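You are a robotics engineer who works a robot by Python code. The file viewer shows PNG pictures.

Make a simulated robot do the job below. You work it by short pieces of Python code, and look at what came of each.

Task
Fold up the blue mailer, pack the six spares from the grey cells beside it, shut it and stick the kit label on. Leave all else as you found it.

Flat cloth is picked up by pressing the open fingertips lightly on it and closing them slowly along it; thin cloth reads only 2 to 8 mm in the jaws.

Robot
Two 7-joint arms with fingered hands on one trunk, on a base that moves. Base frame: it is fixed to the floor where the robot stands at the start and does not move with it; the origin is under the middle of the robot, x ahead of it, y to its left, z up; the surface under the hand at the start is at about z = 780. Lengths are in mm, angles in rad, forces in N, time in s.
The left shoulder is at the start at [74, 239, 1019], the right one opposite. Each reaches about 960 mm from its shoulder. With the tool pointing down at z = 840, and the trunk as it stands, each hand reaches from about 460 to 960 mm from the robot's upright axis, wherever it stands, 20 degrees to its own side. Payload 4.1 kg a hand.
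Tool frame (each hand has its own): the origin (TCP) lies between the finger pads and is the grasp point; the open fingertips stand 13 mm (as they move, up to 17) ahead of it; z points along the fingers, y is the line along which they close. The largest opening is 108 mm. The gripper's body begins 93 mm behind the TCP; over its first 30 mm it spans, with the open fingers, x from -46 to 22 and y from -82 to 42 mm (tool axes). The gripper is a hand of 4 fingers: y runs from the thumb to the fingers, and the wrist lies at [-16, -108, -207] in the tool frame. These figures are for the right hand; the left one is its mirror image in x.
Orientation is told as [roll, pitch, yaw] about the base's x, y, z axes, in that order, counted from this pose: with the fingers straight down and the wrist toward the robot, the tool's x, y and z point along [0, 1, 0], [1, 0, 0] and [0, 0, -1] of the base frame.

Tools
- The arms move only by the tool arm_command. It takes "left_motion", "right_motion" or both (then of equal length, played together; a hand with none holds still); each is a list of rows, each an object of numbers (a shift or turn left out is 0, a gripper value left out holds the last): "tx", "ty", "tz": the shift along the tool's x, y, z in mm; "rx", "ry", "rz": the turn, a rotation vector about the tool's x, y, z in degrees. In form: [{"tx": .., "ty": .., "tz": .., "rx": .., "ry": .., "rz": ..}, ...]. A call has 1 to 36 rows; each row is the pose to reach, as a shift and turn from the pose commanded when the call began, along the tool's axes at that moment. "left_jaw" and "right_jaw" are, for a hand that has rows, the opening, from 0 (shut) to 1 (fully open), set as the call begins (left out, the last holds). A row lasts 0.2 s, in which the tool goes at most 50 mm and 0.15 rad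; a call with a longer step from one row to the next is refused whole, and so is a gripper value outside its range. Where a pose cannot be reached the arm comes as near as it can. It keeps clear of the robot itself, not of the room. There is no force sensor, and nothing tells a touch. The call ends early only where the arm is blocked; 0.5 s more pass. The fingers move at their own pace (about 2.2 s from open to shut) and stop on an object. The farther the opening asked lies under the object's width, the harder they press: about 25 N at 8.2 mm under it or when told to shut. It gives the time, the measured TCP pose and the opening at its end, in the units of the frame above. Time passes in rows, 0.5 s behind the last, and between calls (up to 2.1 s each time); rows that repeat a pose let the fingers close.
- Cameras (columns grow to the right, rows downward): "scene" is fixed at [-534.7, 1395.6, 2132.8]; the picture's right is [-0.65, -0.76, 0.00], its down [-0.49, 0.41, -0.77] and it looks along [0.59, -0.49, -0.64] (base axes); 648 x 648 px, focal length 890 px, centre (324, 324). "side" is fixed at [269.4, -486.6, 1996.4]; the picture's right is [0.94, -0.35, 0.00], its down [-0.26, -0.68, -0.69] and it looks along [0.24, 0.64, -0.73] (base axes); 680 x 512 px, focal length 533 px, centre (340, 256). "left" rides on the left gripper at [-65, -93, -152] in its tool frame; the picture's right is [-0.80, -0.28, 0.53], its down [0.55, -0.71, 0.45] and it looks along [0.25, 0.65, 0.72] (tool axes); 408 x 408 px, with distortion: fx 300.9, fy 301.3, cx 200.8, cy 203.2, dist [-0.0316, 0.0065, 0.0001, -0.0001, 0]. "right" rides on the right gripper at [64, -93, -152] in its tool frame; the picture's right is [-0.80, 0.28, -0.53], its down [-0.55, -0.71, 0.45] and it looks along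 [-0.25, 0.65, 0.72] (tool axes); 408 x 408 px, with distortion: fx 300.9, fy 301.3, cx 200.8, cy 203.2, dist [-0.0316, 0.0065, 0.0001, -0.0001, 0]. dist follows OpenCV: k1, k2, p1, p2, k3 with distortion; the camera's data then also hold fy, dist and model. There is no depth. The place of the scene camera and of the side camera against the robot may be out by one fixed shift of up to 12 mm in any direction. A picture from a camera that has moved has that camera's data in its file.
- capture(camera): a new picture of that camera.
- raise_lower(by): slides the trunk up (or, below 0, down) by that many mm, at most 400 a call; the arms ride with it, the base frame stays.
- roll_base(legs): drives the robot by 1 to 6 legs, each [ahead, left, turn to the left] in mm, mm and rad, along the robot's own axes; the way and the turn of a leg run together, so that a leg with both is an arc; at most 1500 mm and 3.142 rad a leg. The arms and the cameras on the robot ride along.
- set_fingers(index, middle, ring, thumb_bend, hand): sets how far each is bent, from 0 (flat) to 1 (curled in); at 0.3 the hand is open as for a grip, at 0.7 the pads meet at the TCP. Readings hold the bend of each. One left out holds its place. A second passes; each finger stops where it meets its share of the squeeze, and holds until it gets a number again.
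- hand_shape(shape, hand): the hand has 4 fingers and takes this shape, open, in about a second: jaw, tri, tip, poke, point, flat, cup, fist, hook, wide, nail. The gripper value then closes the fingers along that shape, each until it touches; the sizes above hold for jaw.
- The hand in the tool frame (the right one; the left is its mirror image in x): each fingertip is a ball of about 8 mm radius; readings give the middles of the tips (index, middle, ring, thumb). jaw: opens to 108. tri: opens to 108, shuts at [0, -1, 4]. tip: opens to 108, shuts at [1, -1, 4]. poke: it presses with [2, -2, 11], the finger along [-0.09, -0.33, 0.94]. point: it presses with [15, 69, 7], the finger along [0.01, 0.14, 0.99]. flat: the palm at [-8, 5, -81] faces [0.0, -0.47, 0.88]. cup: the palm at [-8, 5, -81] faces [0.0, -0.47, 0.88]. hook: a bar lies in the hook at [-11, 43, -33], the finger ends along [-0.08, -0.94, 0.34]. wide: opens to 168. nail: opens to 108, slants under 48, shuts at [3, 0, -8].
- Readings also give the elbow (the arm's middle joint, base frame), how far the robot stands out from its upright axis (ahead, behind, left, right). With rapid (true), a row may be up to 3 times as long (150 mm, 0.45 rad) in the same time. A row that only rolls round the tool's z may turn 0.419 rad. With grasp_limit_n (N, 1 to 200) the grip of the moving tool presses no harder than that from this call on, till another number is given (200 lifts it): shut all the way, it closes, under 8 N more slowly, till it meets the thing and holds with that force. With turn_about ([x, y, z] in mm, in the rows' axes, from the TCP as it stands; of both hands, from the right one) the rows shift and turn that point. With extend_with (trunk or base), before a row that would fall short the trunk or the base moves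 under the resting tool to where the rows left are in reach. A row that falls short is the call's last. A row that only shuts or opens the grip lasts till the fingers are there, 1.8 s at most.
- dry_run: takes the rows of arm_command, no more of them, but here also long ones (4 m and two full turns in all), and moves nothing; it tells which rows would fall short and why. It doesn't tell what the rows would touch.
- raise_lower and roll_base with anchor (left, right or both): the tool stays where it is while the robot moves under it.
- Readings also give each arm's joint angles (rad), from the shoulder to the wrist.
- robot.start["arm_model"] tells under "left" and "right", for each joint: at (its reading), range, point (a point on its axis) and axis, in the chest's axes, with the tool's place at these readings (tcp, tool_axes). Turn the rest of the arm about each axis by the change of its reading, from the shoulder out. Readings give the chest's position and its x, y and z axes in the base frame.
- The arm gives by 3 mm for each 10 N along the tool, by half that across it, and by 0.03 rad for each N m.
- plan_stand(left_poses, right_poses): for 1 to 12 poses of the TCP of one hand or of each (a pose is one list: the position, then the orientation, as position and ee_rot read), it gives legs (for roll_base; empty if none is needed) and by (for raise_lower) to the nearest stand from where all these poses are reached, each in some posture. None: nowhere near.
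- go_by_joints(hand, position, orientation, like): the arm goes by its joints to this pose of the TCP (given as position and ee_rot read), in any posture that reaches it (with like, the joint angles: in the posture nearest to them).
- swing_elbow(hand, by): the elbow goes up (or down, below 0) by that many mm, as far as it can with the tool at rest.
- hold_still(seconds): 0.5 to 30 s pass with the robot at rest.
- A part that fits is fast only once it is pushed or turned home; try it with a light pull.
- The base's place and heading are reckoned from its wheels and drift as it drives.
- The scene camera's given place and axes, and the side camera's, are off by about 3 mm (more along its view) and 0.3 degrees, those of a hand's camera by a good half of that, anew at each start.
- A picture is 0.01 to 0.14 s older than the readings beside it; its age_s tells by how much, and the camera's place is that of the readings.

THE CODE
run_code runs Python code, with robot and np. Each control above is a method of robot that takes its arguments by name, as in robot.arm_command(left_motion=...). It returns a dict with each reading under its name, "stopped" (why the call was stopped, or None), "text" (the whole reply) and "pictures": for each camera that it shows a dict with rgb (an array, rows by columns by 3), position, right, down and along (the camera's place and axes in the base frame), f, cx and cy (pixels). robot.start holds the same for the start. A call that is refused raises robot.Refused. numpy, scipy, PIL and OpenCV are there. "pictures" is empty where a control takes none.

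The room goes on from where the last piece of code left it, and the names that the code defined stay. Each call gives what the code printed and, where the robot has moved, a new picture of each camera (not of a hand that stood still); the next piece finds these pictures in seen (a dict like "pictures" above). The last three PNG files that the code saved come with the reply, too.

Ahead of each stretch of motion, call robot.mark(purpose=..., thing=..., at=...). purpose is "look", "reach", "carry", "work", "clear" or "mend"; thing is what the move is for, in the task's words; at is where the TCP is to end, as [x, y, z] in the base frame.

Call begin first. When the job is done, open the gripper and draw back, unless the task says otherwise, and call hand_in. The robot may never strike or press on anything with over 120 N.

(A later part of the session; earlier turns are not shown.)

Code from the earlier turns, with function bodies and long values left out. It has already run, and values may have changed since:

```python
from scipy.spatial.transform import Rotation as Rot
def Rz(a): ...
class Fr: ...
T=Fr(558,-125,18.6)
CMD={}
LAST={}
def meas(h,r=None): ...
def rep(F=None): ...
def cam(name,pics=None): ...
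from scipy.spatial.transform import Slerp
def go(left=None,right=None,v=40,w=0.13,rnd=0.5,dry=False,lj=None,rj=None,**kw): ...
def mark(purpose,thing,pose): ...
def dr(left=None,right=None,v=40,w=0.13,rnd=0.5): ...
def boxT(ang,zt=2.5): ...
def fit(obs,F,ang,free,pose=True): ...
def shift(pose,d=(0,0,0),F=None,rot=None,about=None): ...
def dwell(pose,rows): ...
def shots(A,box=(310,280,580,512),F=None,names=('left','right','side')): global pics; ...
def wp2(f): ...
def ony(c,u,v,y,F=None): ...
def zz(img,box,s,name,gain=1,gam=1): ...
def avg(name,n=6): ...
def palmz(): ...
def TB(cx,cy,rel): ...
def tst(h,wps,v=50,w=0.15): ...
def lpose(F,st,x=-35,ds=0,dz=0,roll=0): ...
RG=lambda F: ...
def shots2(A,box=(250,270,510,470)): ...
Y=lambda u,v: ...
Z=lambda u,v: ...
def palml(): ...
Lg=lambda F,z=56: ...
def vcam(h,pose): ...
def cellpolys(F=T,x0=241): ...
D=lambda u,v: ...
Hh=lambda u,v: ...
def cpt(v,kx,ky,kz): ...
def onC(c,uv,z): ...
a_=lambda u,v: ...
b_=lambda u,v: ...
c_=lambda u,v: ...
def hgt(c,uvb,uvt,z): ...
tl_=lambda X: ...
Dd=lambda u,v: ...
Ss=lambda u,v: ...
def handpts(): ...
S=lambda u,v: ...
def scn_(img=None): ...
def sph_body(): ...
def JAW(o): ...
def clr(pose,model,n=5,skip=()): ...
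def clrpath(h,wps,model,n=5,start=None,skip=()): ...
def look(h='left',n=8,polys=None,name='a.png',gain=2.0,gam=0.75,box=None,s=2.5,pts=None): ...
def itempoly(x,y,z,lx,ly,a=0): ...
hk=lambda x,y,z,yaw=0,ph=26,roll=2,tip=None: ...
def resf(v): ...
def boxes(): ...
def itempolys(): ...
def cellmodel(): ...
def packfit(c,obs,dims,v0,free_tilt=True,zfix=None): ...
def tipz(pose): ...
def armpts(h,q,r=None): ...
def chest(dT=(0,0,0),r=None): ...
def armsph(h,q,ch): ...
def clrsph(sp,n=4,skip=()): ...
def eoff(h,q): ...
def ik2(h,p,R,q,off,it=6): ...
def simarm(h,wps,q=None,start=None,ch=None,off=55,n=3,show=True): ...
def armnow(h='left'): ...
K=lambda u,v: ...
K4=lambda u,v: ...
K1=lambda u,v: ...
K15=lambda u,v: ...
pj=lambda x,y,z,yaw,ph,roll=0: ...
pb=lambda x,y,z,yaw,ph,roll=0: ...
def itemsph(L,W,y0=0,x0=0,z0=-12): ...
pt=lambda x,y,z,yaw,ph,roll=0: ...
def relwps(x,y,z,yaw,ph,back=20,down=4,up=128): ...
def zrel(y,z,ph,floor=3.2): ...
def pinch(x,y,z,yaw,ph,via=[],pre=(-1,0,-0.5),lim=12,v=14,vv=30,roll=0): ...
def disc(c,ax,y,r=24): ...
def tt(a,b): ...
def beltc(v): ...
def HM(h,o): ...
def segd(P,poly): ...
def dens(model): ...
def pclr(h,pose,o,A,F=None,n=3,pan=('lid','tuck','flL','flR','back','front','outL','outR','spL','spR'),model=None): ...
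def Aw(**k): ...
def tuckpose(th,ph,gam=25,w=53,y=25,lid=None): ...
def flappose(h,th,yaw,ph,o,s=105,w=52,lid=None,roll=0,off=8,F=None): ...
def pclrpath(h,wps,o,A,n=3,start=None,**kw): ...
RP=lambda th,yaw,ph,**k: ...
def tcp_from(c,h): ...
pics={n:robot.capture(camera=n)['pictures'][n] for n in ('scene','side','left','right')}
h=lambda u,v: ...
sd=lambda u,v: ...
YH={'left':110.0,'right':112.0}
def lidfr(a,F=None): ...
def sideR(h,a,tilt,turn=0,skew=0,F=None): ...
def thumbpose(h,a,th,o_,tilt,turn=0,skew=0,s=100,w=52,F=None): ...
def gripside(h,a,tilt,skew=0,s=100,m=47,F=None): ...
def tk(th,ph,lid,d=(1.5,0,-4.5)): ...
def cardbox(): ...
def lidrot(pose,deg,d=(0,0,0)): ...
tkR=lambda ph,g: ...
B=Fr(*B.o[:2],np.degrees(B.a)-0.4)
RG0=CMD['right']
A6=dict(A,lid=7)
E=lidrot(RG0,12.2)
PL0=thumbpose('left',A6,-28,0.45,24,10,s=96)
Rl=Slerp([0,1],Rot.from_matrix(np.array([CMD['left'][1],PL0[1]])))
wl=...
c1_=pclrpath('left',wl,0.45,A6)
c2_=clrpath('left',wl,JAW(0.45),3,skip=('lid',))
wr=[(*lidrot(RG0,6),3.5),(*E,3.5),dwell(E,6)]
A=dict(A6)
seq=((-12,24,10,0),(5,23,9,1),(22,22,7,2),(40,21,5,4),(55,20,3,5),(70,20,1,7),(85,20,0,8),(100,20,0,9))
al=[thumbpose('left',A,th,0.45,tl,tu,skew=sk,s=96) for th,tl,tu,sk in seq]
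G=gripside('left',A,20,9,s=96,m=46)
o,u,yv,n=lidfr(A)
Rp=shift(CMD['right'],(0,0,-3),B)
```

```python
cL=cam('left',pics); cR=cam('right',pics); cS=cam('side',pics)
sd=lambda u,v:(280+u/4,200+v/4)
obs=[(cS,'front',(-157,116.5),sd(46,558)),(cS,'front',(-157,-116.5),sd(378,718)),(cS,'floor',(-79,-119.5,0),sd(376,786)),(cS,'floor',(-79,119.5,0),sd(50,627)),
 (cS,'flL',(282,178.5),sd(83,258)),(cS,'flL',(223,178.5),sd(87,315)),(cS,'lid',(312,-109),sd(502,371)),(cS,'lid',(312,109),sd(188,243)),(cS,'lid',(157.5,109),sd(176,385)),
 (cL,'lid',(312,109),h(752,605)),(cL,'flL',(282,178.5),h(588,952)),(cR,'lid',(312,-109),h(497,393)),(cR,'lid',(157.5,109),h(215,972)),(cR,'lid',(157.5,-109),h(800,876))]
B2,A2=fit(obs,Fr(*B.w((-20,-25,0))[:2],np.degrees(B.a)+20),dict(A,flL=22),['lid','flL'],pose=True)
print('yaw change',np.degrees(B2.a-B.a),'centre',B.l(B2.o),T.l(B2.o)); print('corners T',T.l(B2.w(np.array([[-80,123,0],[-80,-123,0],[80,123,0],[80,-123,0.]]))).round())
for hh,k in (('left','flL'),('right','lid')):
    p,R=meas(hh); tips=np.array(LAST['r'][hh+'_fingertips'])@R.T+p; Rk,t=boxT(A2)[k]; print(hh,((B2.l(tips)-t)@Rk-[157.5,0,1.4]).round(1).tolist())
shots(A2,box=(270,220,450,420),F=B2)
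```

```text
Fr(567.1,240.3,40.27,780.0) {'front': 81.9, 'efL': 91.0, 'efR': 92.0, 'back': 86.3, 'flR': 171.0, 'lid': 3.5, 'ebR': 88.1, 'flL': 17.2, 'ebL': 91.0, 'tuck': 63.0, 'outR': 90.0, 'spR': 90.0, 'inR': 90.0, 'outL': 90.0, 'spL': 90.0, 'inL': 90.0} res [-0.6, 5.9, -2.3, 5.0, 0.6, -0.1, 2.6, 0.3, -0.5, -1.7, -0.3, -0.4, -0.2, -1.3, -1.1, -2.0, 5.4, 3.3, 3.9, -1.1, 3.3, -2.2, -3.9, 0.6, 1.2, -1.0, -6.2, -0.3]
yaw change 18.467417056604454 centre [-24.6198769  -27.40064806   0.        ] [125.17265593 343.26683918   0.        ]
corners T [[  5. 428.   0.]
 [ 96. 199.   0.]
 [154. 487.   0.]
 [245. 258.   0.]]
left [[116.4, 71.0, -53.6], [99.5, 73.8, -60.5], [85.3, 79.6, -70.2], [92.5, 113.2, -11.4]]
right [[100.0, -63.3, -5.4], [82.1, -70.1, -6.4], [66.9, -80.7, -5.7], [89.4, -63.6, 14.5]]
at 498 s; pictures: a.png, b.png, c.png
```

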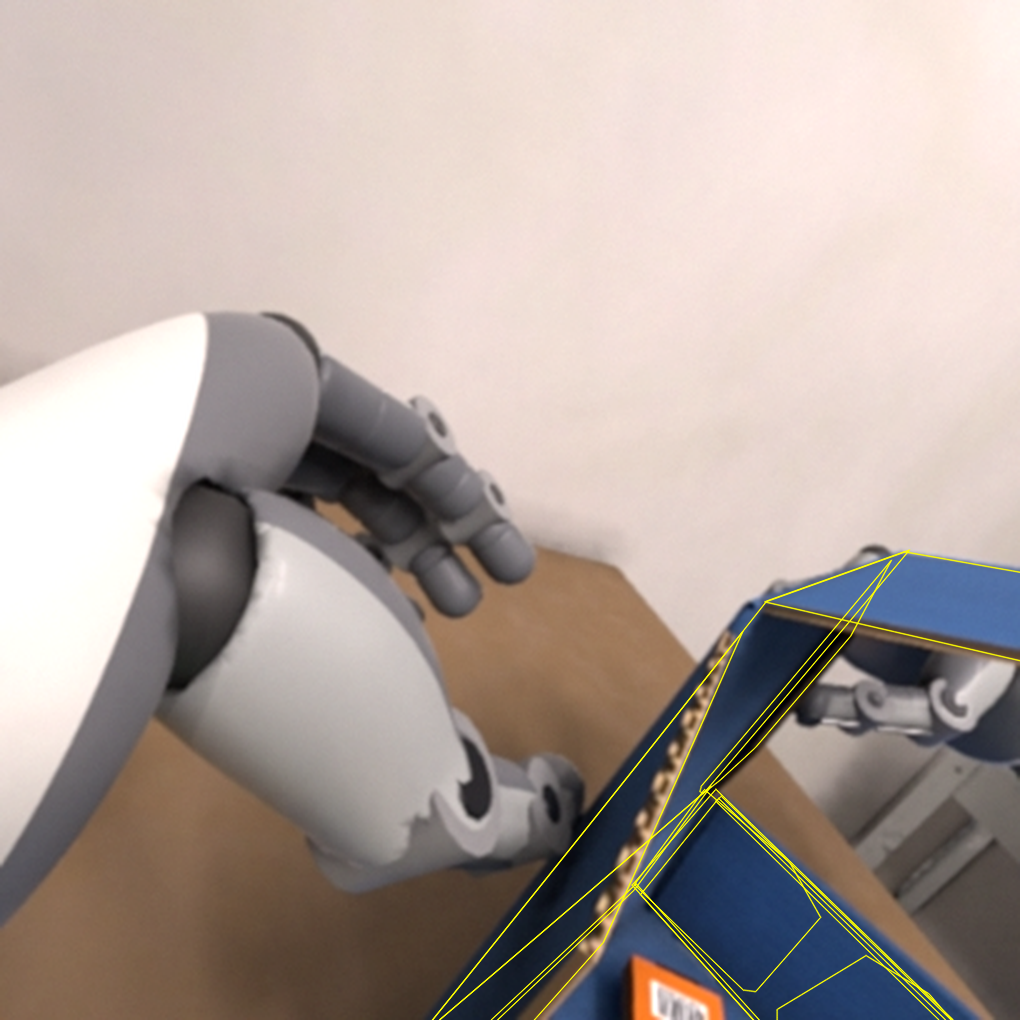

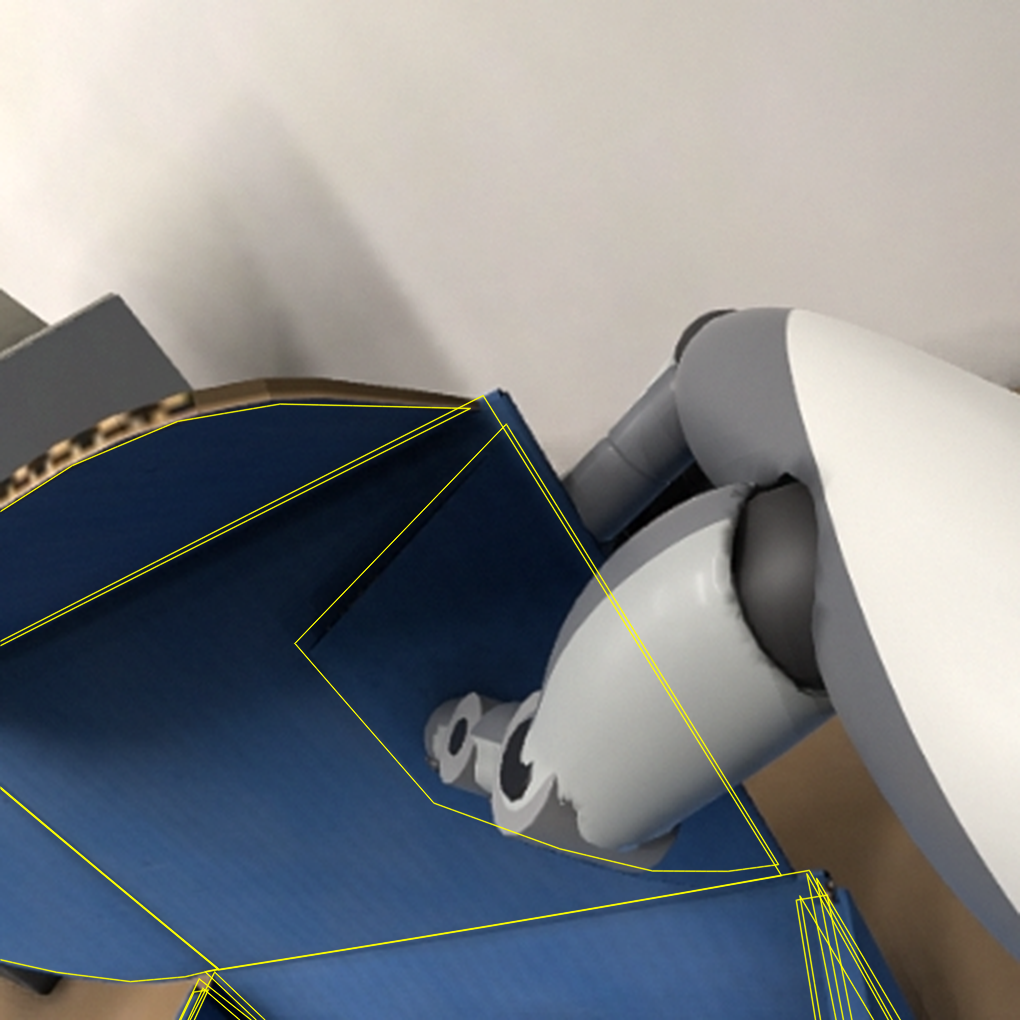

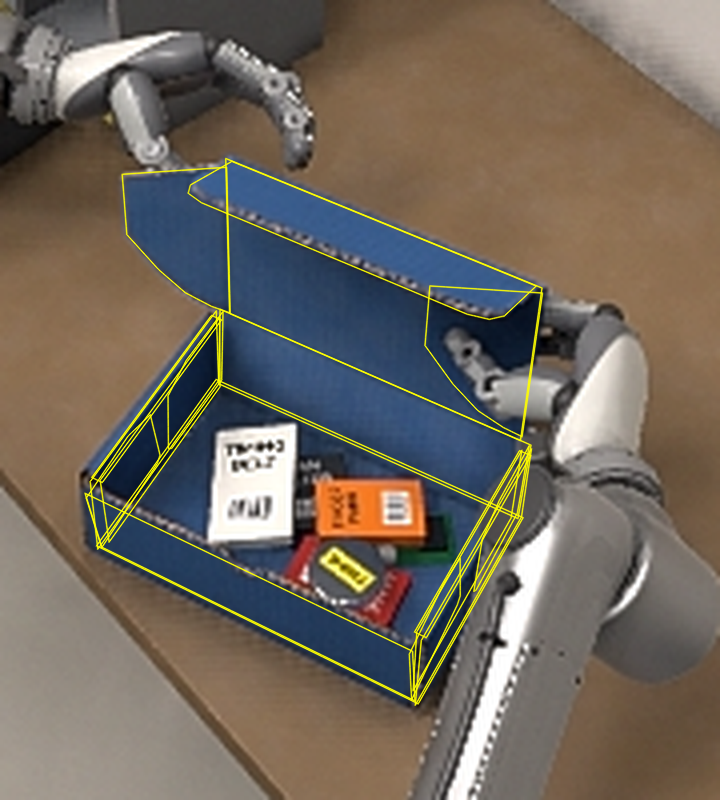

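```python
piv=B.w((72,-64,170))
def yawF(F,deg,about=None):
    a=piv if about is None else about; o=a+Rz(np.radians(deg))@(F.o-a); return Fr(o[0],o[1],np.degrees(F.a)+deg)
Bold=B; A=dict(A2); A['front']=86; A['lid']=5
Bx=yawF(B2,-16.5)
Rr=[shift(CMD['right'],rot=(0,0,-d),F=B,about=piv) for d in (8,16,23)]
al=[shift(CMD['left'],(8,22,0),B),thumbpose('left',A,32,0.45,20,0,skew=5,s=96,w=59,F=Bx)]
print([B.l(P[0]).round() for P in al],clrpath('left',al,JAW(0.45),2,skip=('lid',)),dr(left=al,right=Rr))
print(pclr('right',Rr[-1],0.05,A,F=Bx,n=4))
mark('mend','mailer: turn the box back, thumb out to the left flap rim',al[-1])
r=go(left=al,right=Rr,v=9,w=0.055,rnd=0.4); rep(B); armnow()
shots(dict(A,flL=32),box=(270,220,450,420),F=Bx)
```

```text
[array([ 66., 132., 183.]), array([ 75., 167., 182.])] [(42.3, 'f1', 'palm'), (43.2, 'wRR', 'palm')] n=6 every row is in reach
[(-6.5, 'lid', 'tht'), (-5.6, 'flR', 'tht+'), (26.8, 'tuck', 'prox'), (58.7, 'back', 'rng')]
t 500.6 stopped None base [-7.5, 71.5, 0.173] chest z 1243.8
left tcp [ 76.2 169.4 181.9] err [ 1.   2.  -0.3] [-0.2  0.2 -0.1] gap 49.8 bend [0.52, 0.52, 0.52, 0.51] 
   tips [[107.5, 162.2, 192.3], [109.2, 168.4, 175.0], [111.4, 178.9, 160.2], [45.0, 167.7, 174.8]] 
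   q [0.337, 1.152, -0.737, 1.862, 0.949, 0.021, 1.403]
right tcp [ 82.  -68.8 172.8] err [0.9 0.4 2.4] [-0.3  0.   1.1] gap 2.8 bend [0.71, 0.71, 0.71, 0.58] 
   tips [[83.7, -65.1, 175.0], [84.2, -69.2, 164.2], [86.8, -79.1, 147.5], [65.0, -61.5, 168.2]] 
   q [0.436, 0.175, -0.476, 1.67, 0.553, -0.553, 1.059]
arm [(106.7, 'f1', 'wcap'), (106.8, 'wRR', 'wcap'), (116.2, 'label', 'wcap')] off 249 a6 [-0.74 -0.66 -0.13]
at 501 s; pictures: scene, right, left, side, a.png, b.png, c.png
```

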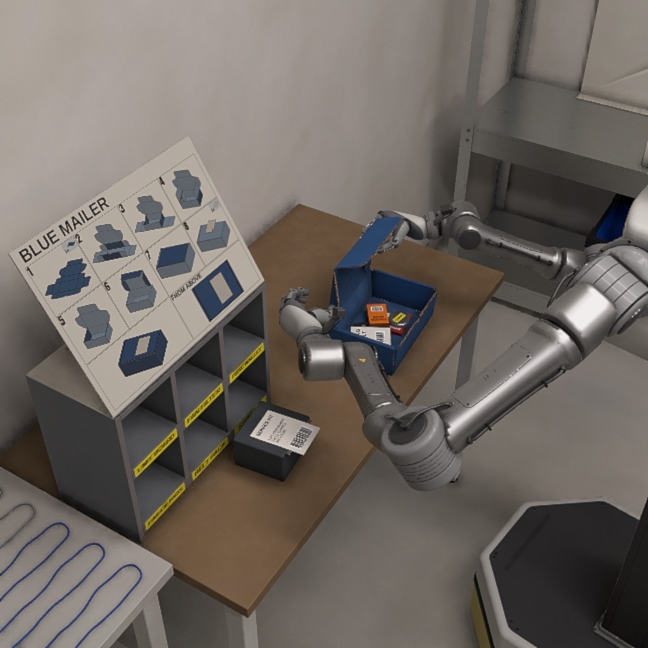

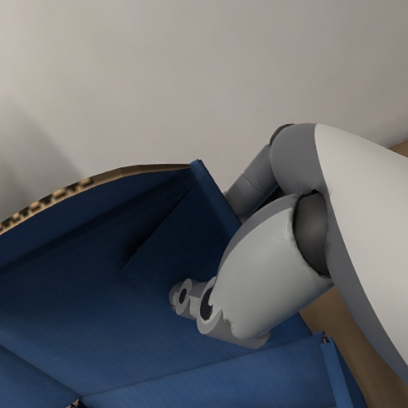

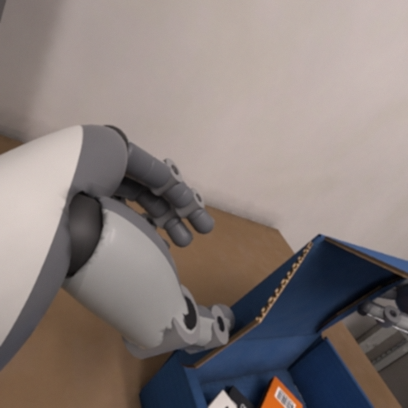

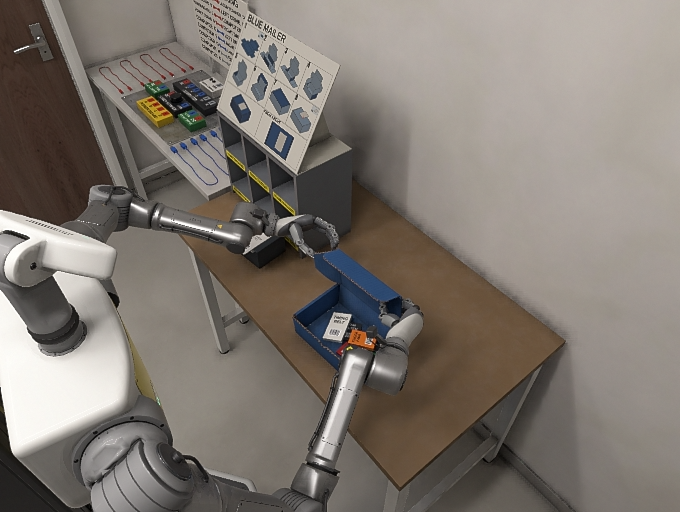

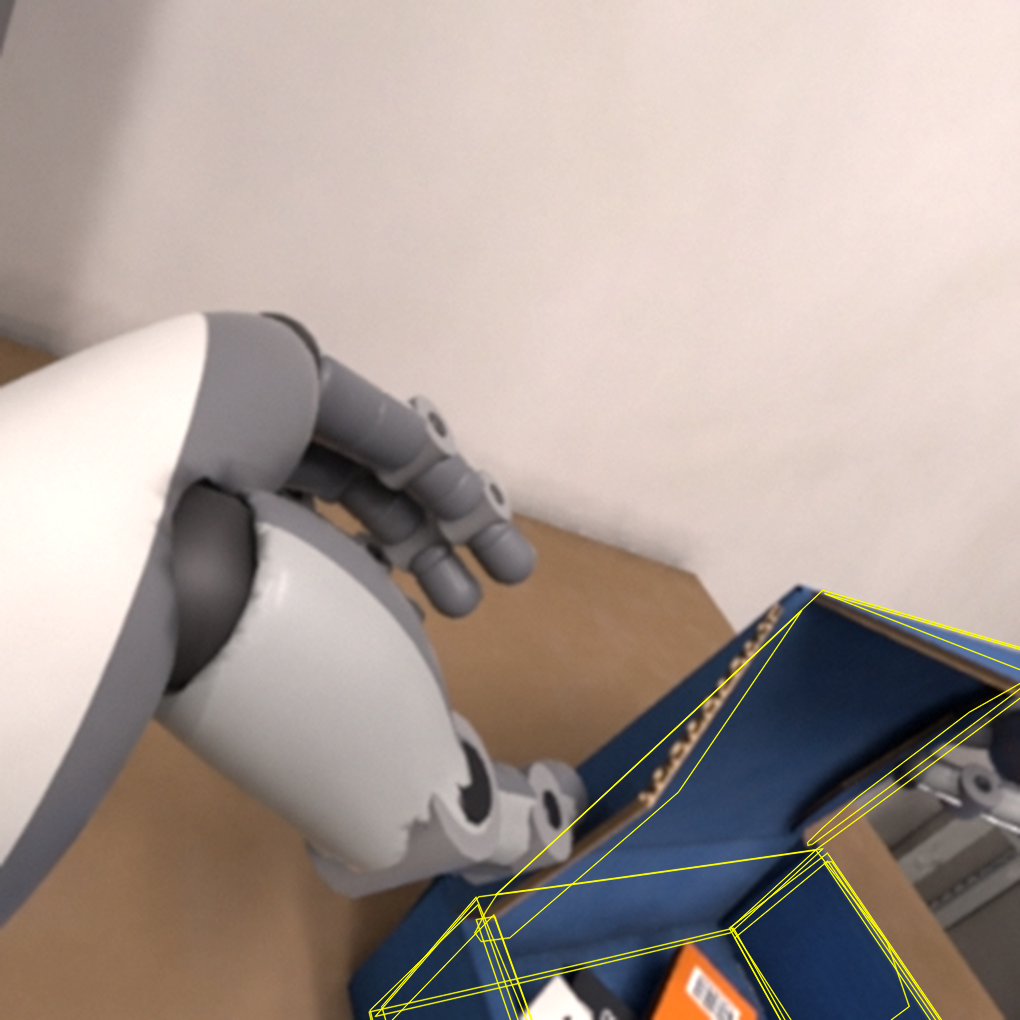

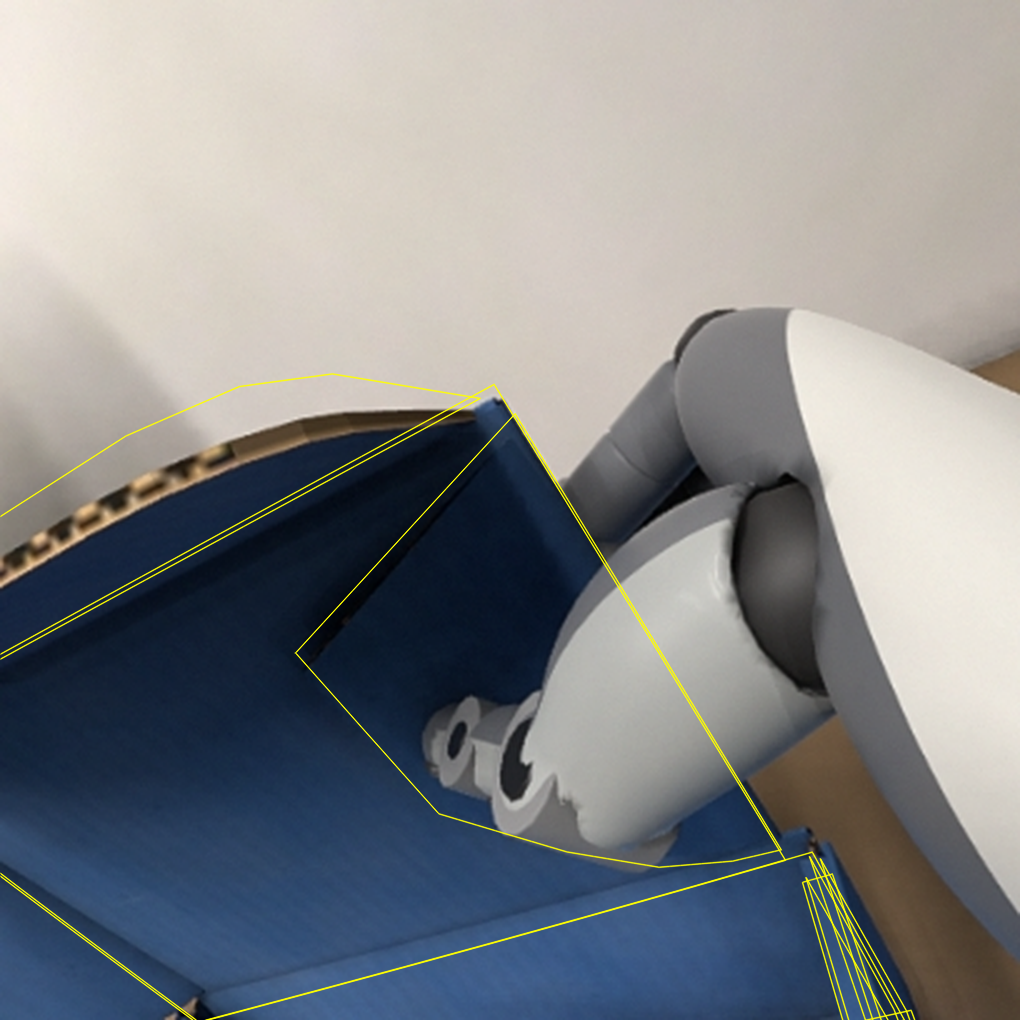

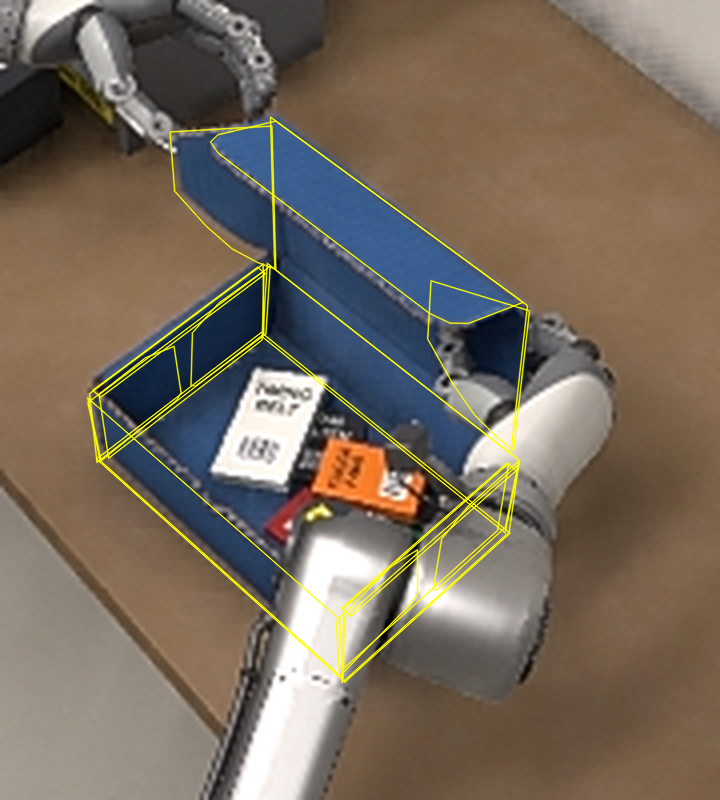

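```python
cL=cam('left',pics); cR=cam('right',pics); cS=cam('side',pics)
sd=lambda u,v:(270+u/4,220+v/4)
obs=[(cS,'floor',(-79,119.5,0),sd(101,460)),(cS,'flL',(282,178.5),sd(173,133)),(cS,'flL',(223,178.5),sd(178,190)),(cS,'lid',(312,-109),sd(525,308)),(cS,'lid',(312,109),sd(270,121)),(cS,'lid',(157.5,109),sd(276,258)),
 (cL,'lid',(312,109),h(805,590)),(cL,'flL',(282,178.5),h(652,803)),(cR,'lid',(312,-109),h(492,404)),(cR,'lid',(157.5,109),h(205,994)),(cR,'lid',(157.5,-109),h(785,838))]
B3,A3=fit(obs,Bx,dict(A,flL=30),['lid','flL'],pose=True)
print('yaw vs old',np.degrees(B3.a-Bold.a),'centre',Bold.l(B3.o),T.l(B3.o))
def tipsin(hh,k,F,a):
    p,R=meas(hh); tips=np.array(LAST['r'][hh+'_fingertips'])@R.T+p; Rk,t=boxT(a)[k]; return ((F.l(tips)-t)@Rk-[157.5,0,1.4]).round(1).tolist()
print(tipsin('left','flL',B3,A3),tipsin('right','lid',B3,A3))
shots(A3,box=(270,220,450,420),F=B3)
```

```text
Fr(577.7,275.0,22.98,780.0) {'front': 86.0, 'efL': 91.0, 'efR': 92.0, 'back': 86.3, 'flR': 171.0, 'lid': 8.8, 'ebR': 88.1, 'flL': 33.4, 'ebL': 91.0, 'tuck': 63.0, 'outR': 90.0, 'spR': 90.0, 'inR': 90.0, 'outL': 90.0, 'spL': 90.0, 'inL': 90.0} res [1.4, -4.2, -1.1, 0.1, 0.5, -0.4, -1.3, -0.1, -0.6, -1.7, 3.1, 1.1, 4.4, 0.6, 3.0, -2.1, -0.9, -2.3, 0.3, 0.5, -3.1, 0.5]
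yaw vs old 1.1813927958212664 centre [-1.94209499  0.88830221  0.        ] [146.23594605 372.77758823   0.        ]
[[109.5, 129.5, -59.6], [92.1, 134.6, -63.2], [77.2, 142.7, -69.8], [97.5, 170.3, -10.1]] [[94.8, -67.8, -8.4], [84.0, -71.9, -7.9], [67.1, -81.8, -8.9], [89.6, -63.8, 10.7]]
at 501 s; pictures: a.png, b.png, c.png
```

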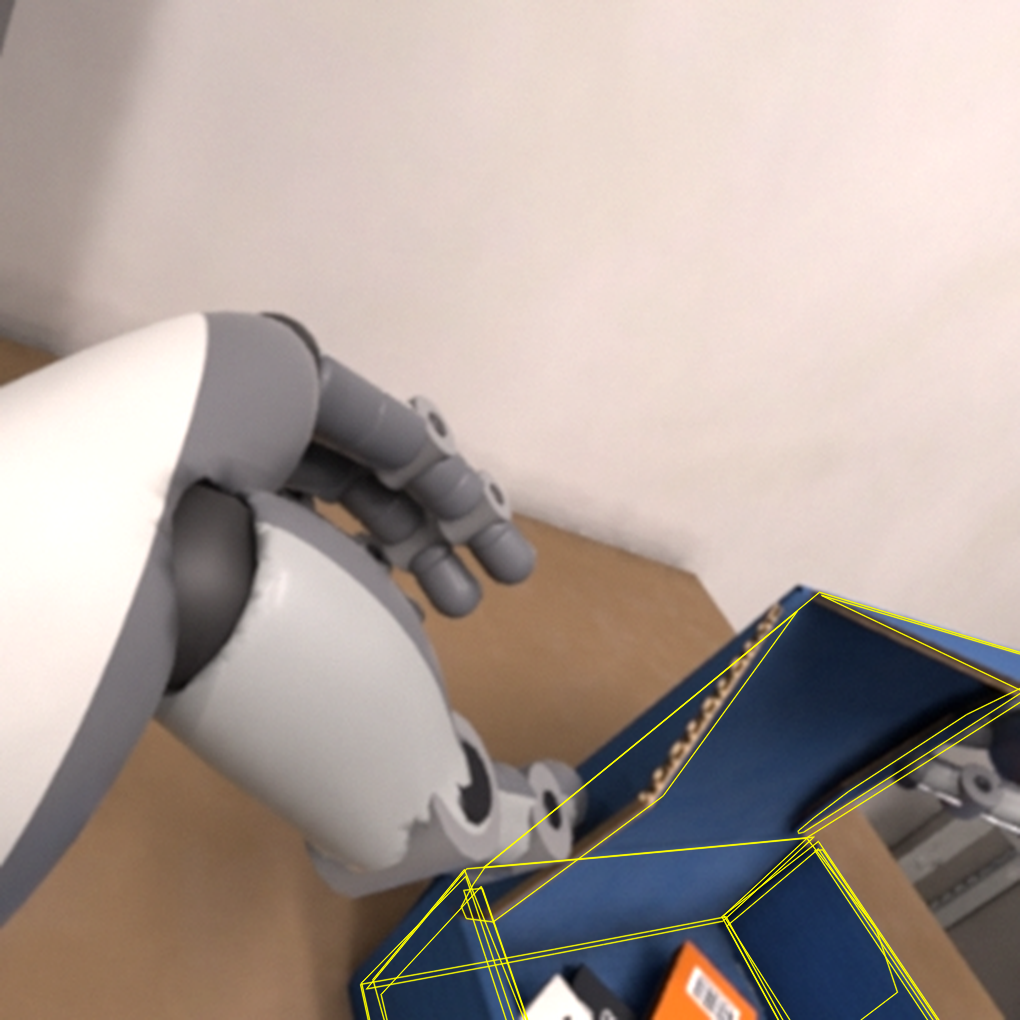

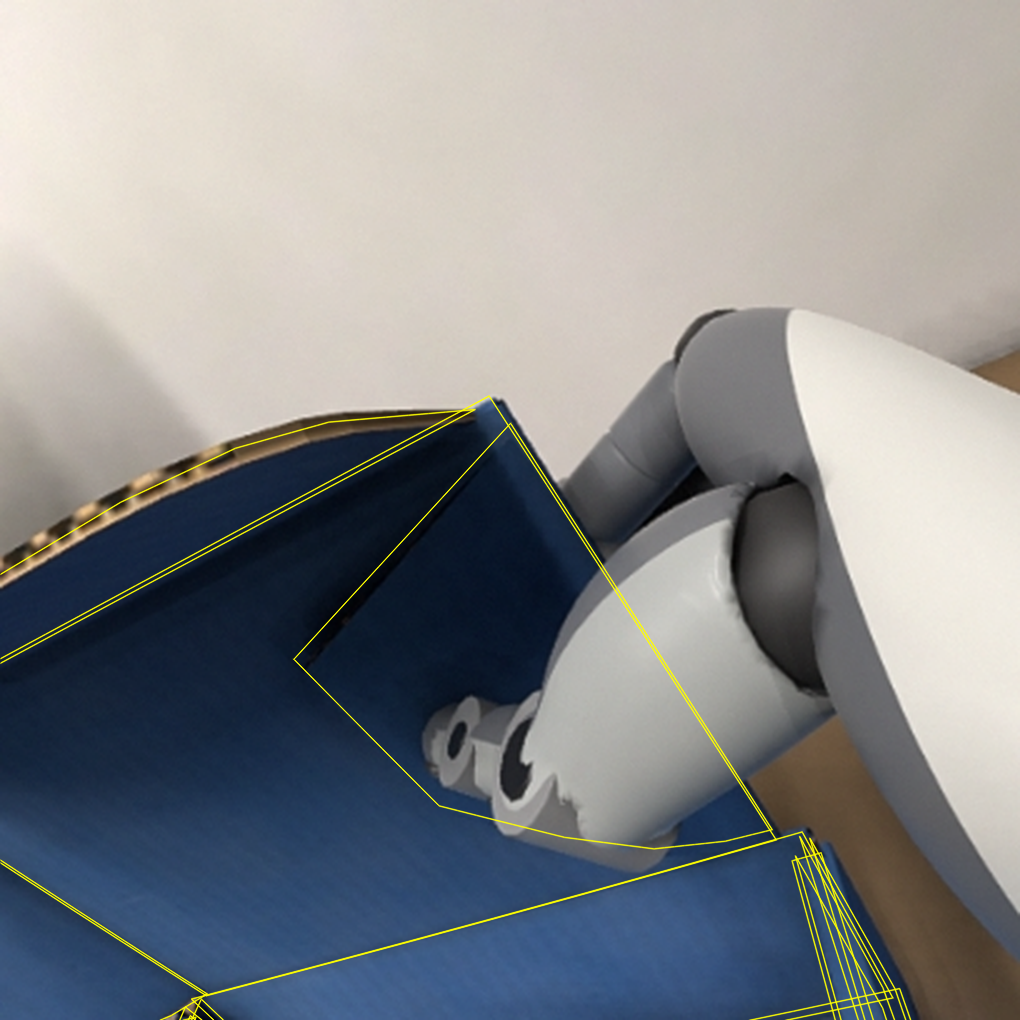

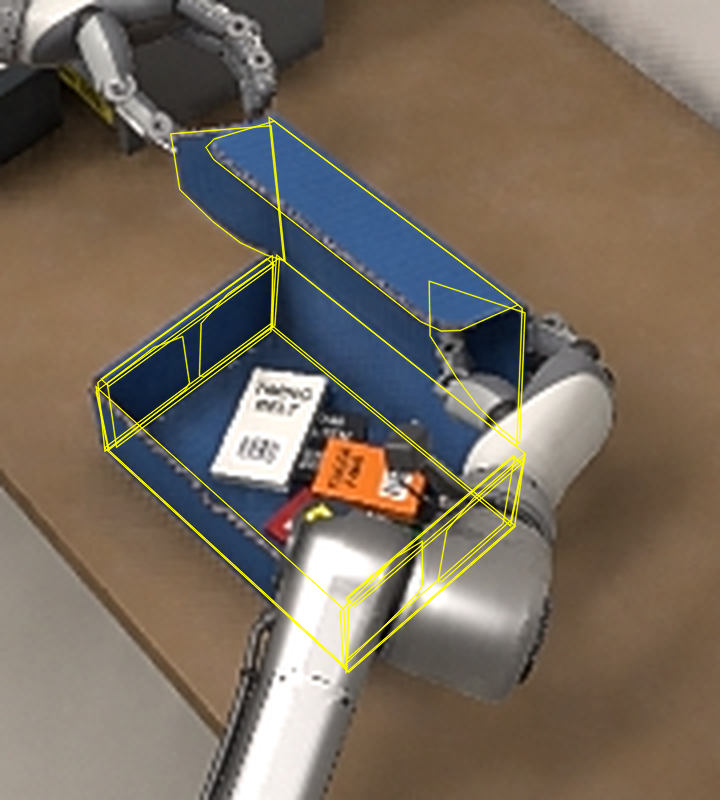

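```python
B=B3; A=dict(A3); YH['left']=111.5; YH['right']=111.5
al=[thumbpose('left',A,th,0.45,20,0,skew=sk,s=96,w=w_) for th,sk,w_ in ((44,6,57),(55,6.5,56),(68,7,56))]
mark('work','mailer lid: fold the left flap',thumbpose('left',A,100,0.45,20,0,skew=9,s=96,w=54))
r=go(left=al,v=9,rnd=0.3); rep(B)
shots(dict(A,flL=67),box=(270,220,450,420))
```

```text
t 502.3 stopped None base [-7.5, 71.5, 0.173] chest z 1243.8
left tcp [ 60.  142.1 181.7] err [0.7 0.7 0.4] [ 0.3  0.2 -0. ] gap 49.4 bend [0.52, 0.52, 0.52, 0.52] 
   tips [[89.8, 133.4, 195.0], [93.5, 139.7, 178.1], [97.5, 150.2, 163.7], [28.7, 141.6, 170.9]] 
   q [0.243, 1.047, -0.625, 1.913, 0.85, -0.021, 1.316]
right tcp [ 80.  -71.3 172.8] err [-1.5  0.5  2.4] [-0.1  0.3  1.3] gap 0.5 bend [0.71, 0.71, 0.71, 0.58] 
   tips [[80.6, -64.6, 180.6], [82.2, -71.8, 164.2], [83.2, -83.0, 148.3], [62.8, -64.1, 167.9]] 
   q [0.435, 0.176, -0.476, 1.672, 0.555, -0.559, 1.061]
at 503 s; pictures: scene, left, side, a.png, b.png, c.png
```

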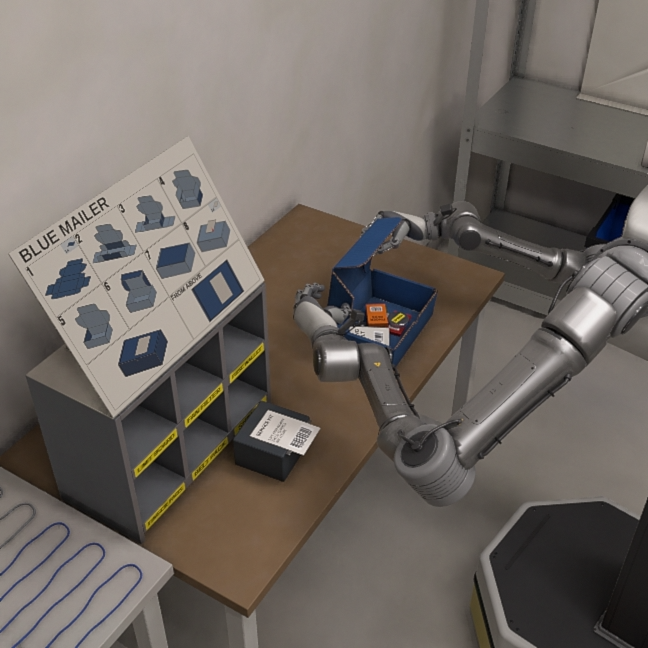

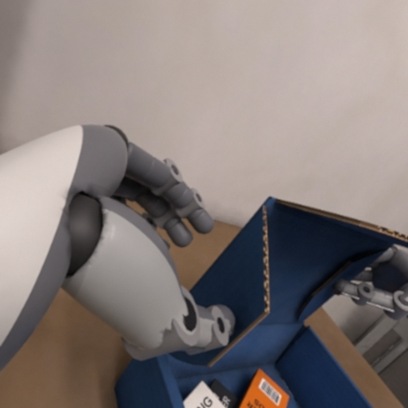

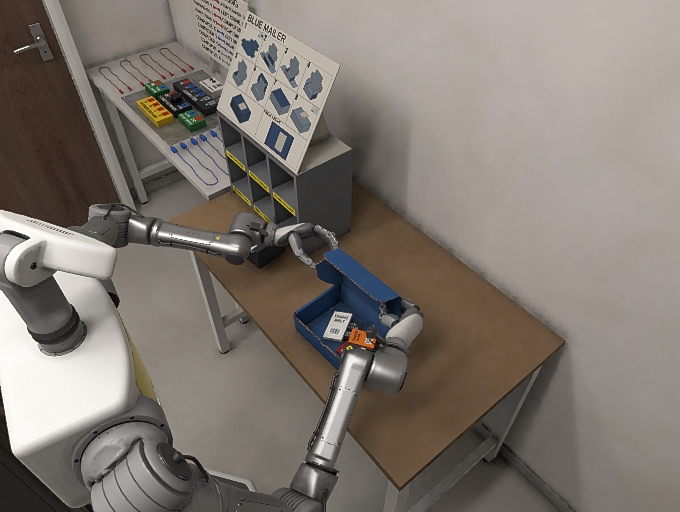

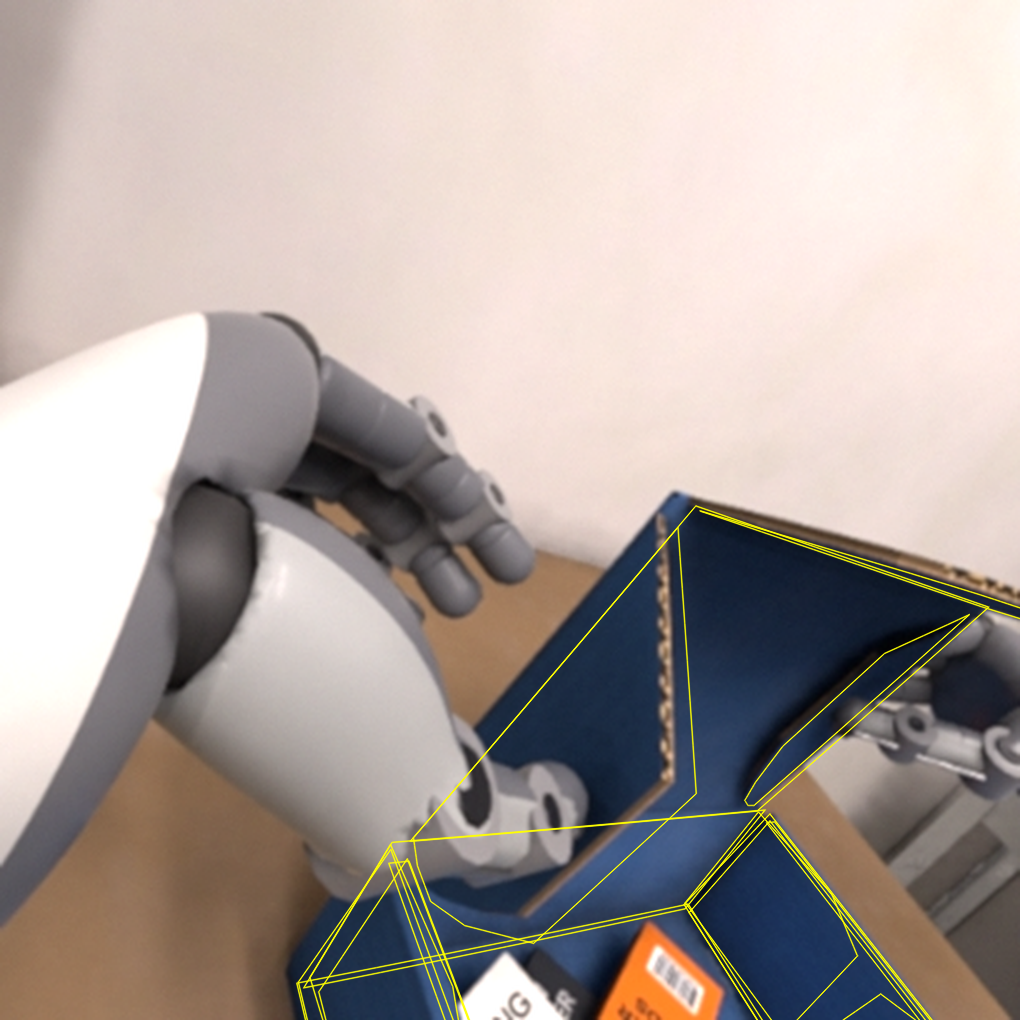

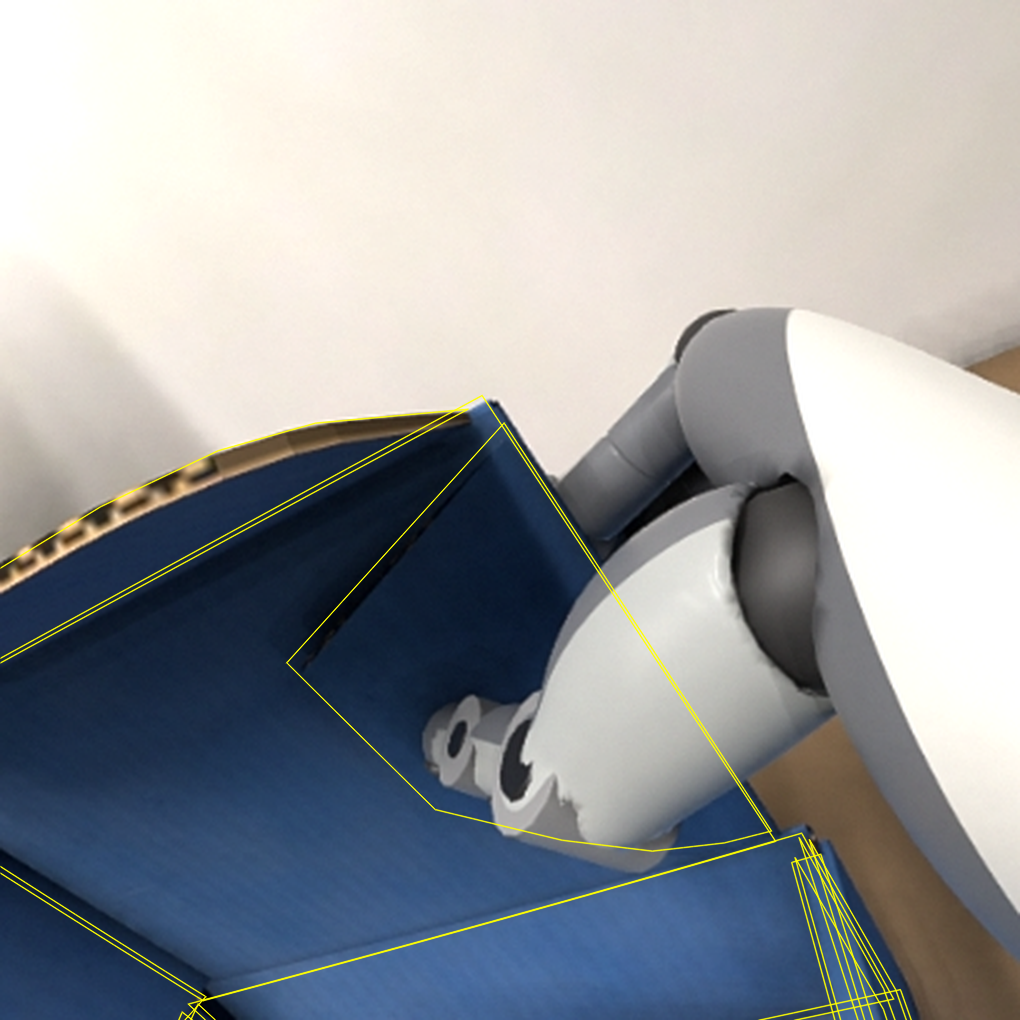

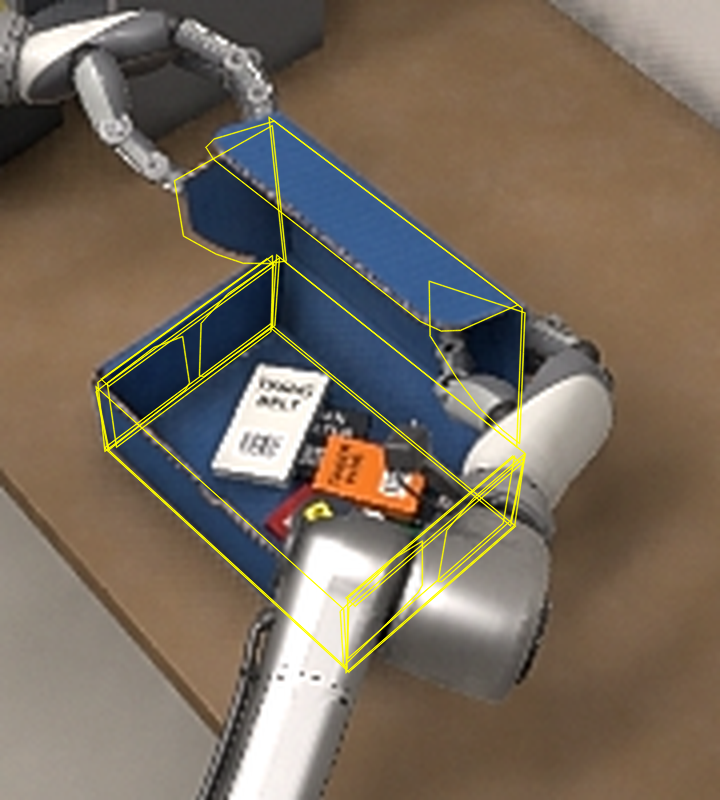

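```python
B=yawF(B,-0.5)
al=[thumbpose('left',A,th,0.45,20,0,skew=sk,s=96,w=w_) for th,sk,w_ in ((80,8,54),(91,8.5,53),(102,9,52.5))]
Rr=[shift(CMD['right'],rot=(0,0,d),F=B,about=piv) for d in (4,10)]
r=go(left=al,right=Rr,v=9,w=0.05,rnd=0.3); rep(B)
shots(dict(A,flL=100),box=(270,220,450,420))
```

```text
t 504.2 stopped None base [-7.5, 71.6, 0.173] chest z 1243.7
left tcp [ 55.7 117.9 182.7] err [1.4 8.3 0.8] [-0.2  0.3  0.8] gap 47.5 bend [0.53, 0.54, 0.52, 0.53] 
   tips [[84.0, 111.9, 196.6], [87.5, 117.2, 179.1], [93.7, 126.0, 165.8], [29.8, 118.1, 173.4]] 
   q [0.236, 0.962, -0.588, 1.918, 0.798, -0.073, 1.286]
right tcp [ 83.3 -74.5 173.1] err [ 0.9 -4.4  2.7] [ 0.  -0.3  0. ] gap 2.5 bend [0.71, 0.71, 0.72, 0.6] 
   tips [[85.2, -69.2, 175.9], [86.2, -74.7, 162.4], [87.4, -85.9, 149.1], [65.3, -69.2, 169.7]] 
   q [0.569, 0.387, -0.648, 1.62, 0.909, -0.414, 0.977]
at 505 s; pictures: scene, right, left, side, a.png, b.png, c.png
```

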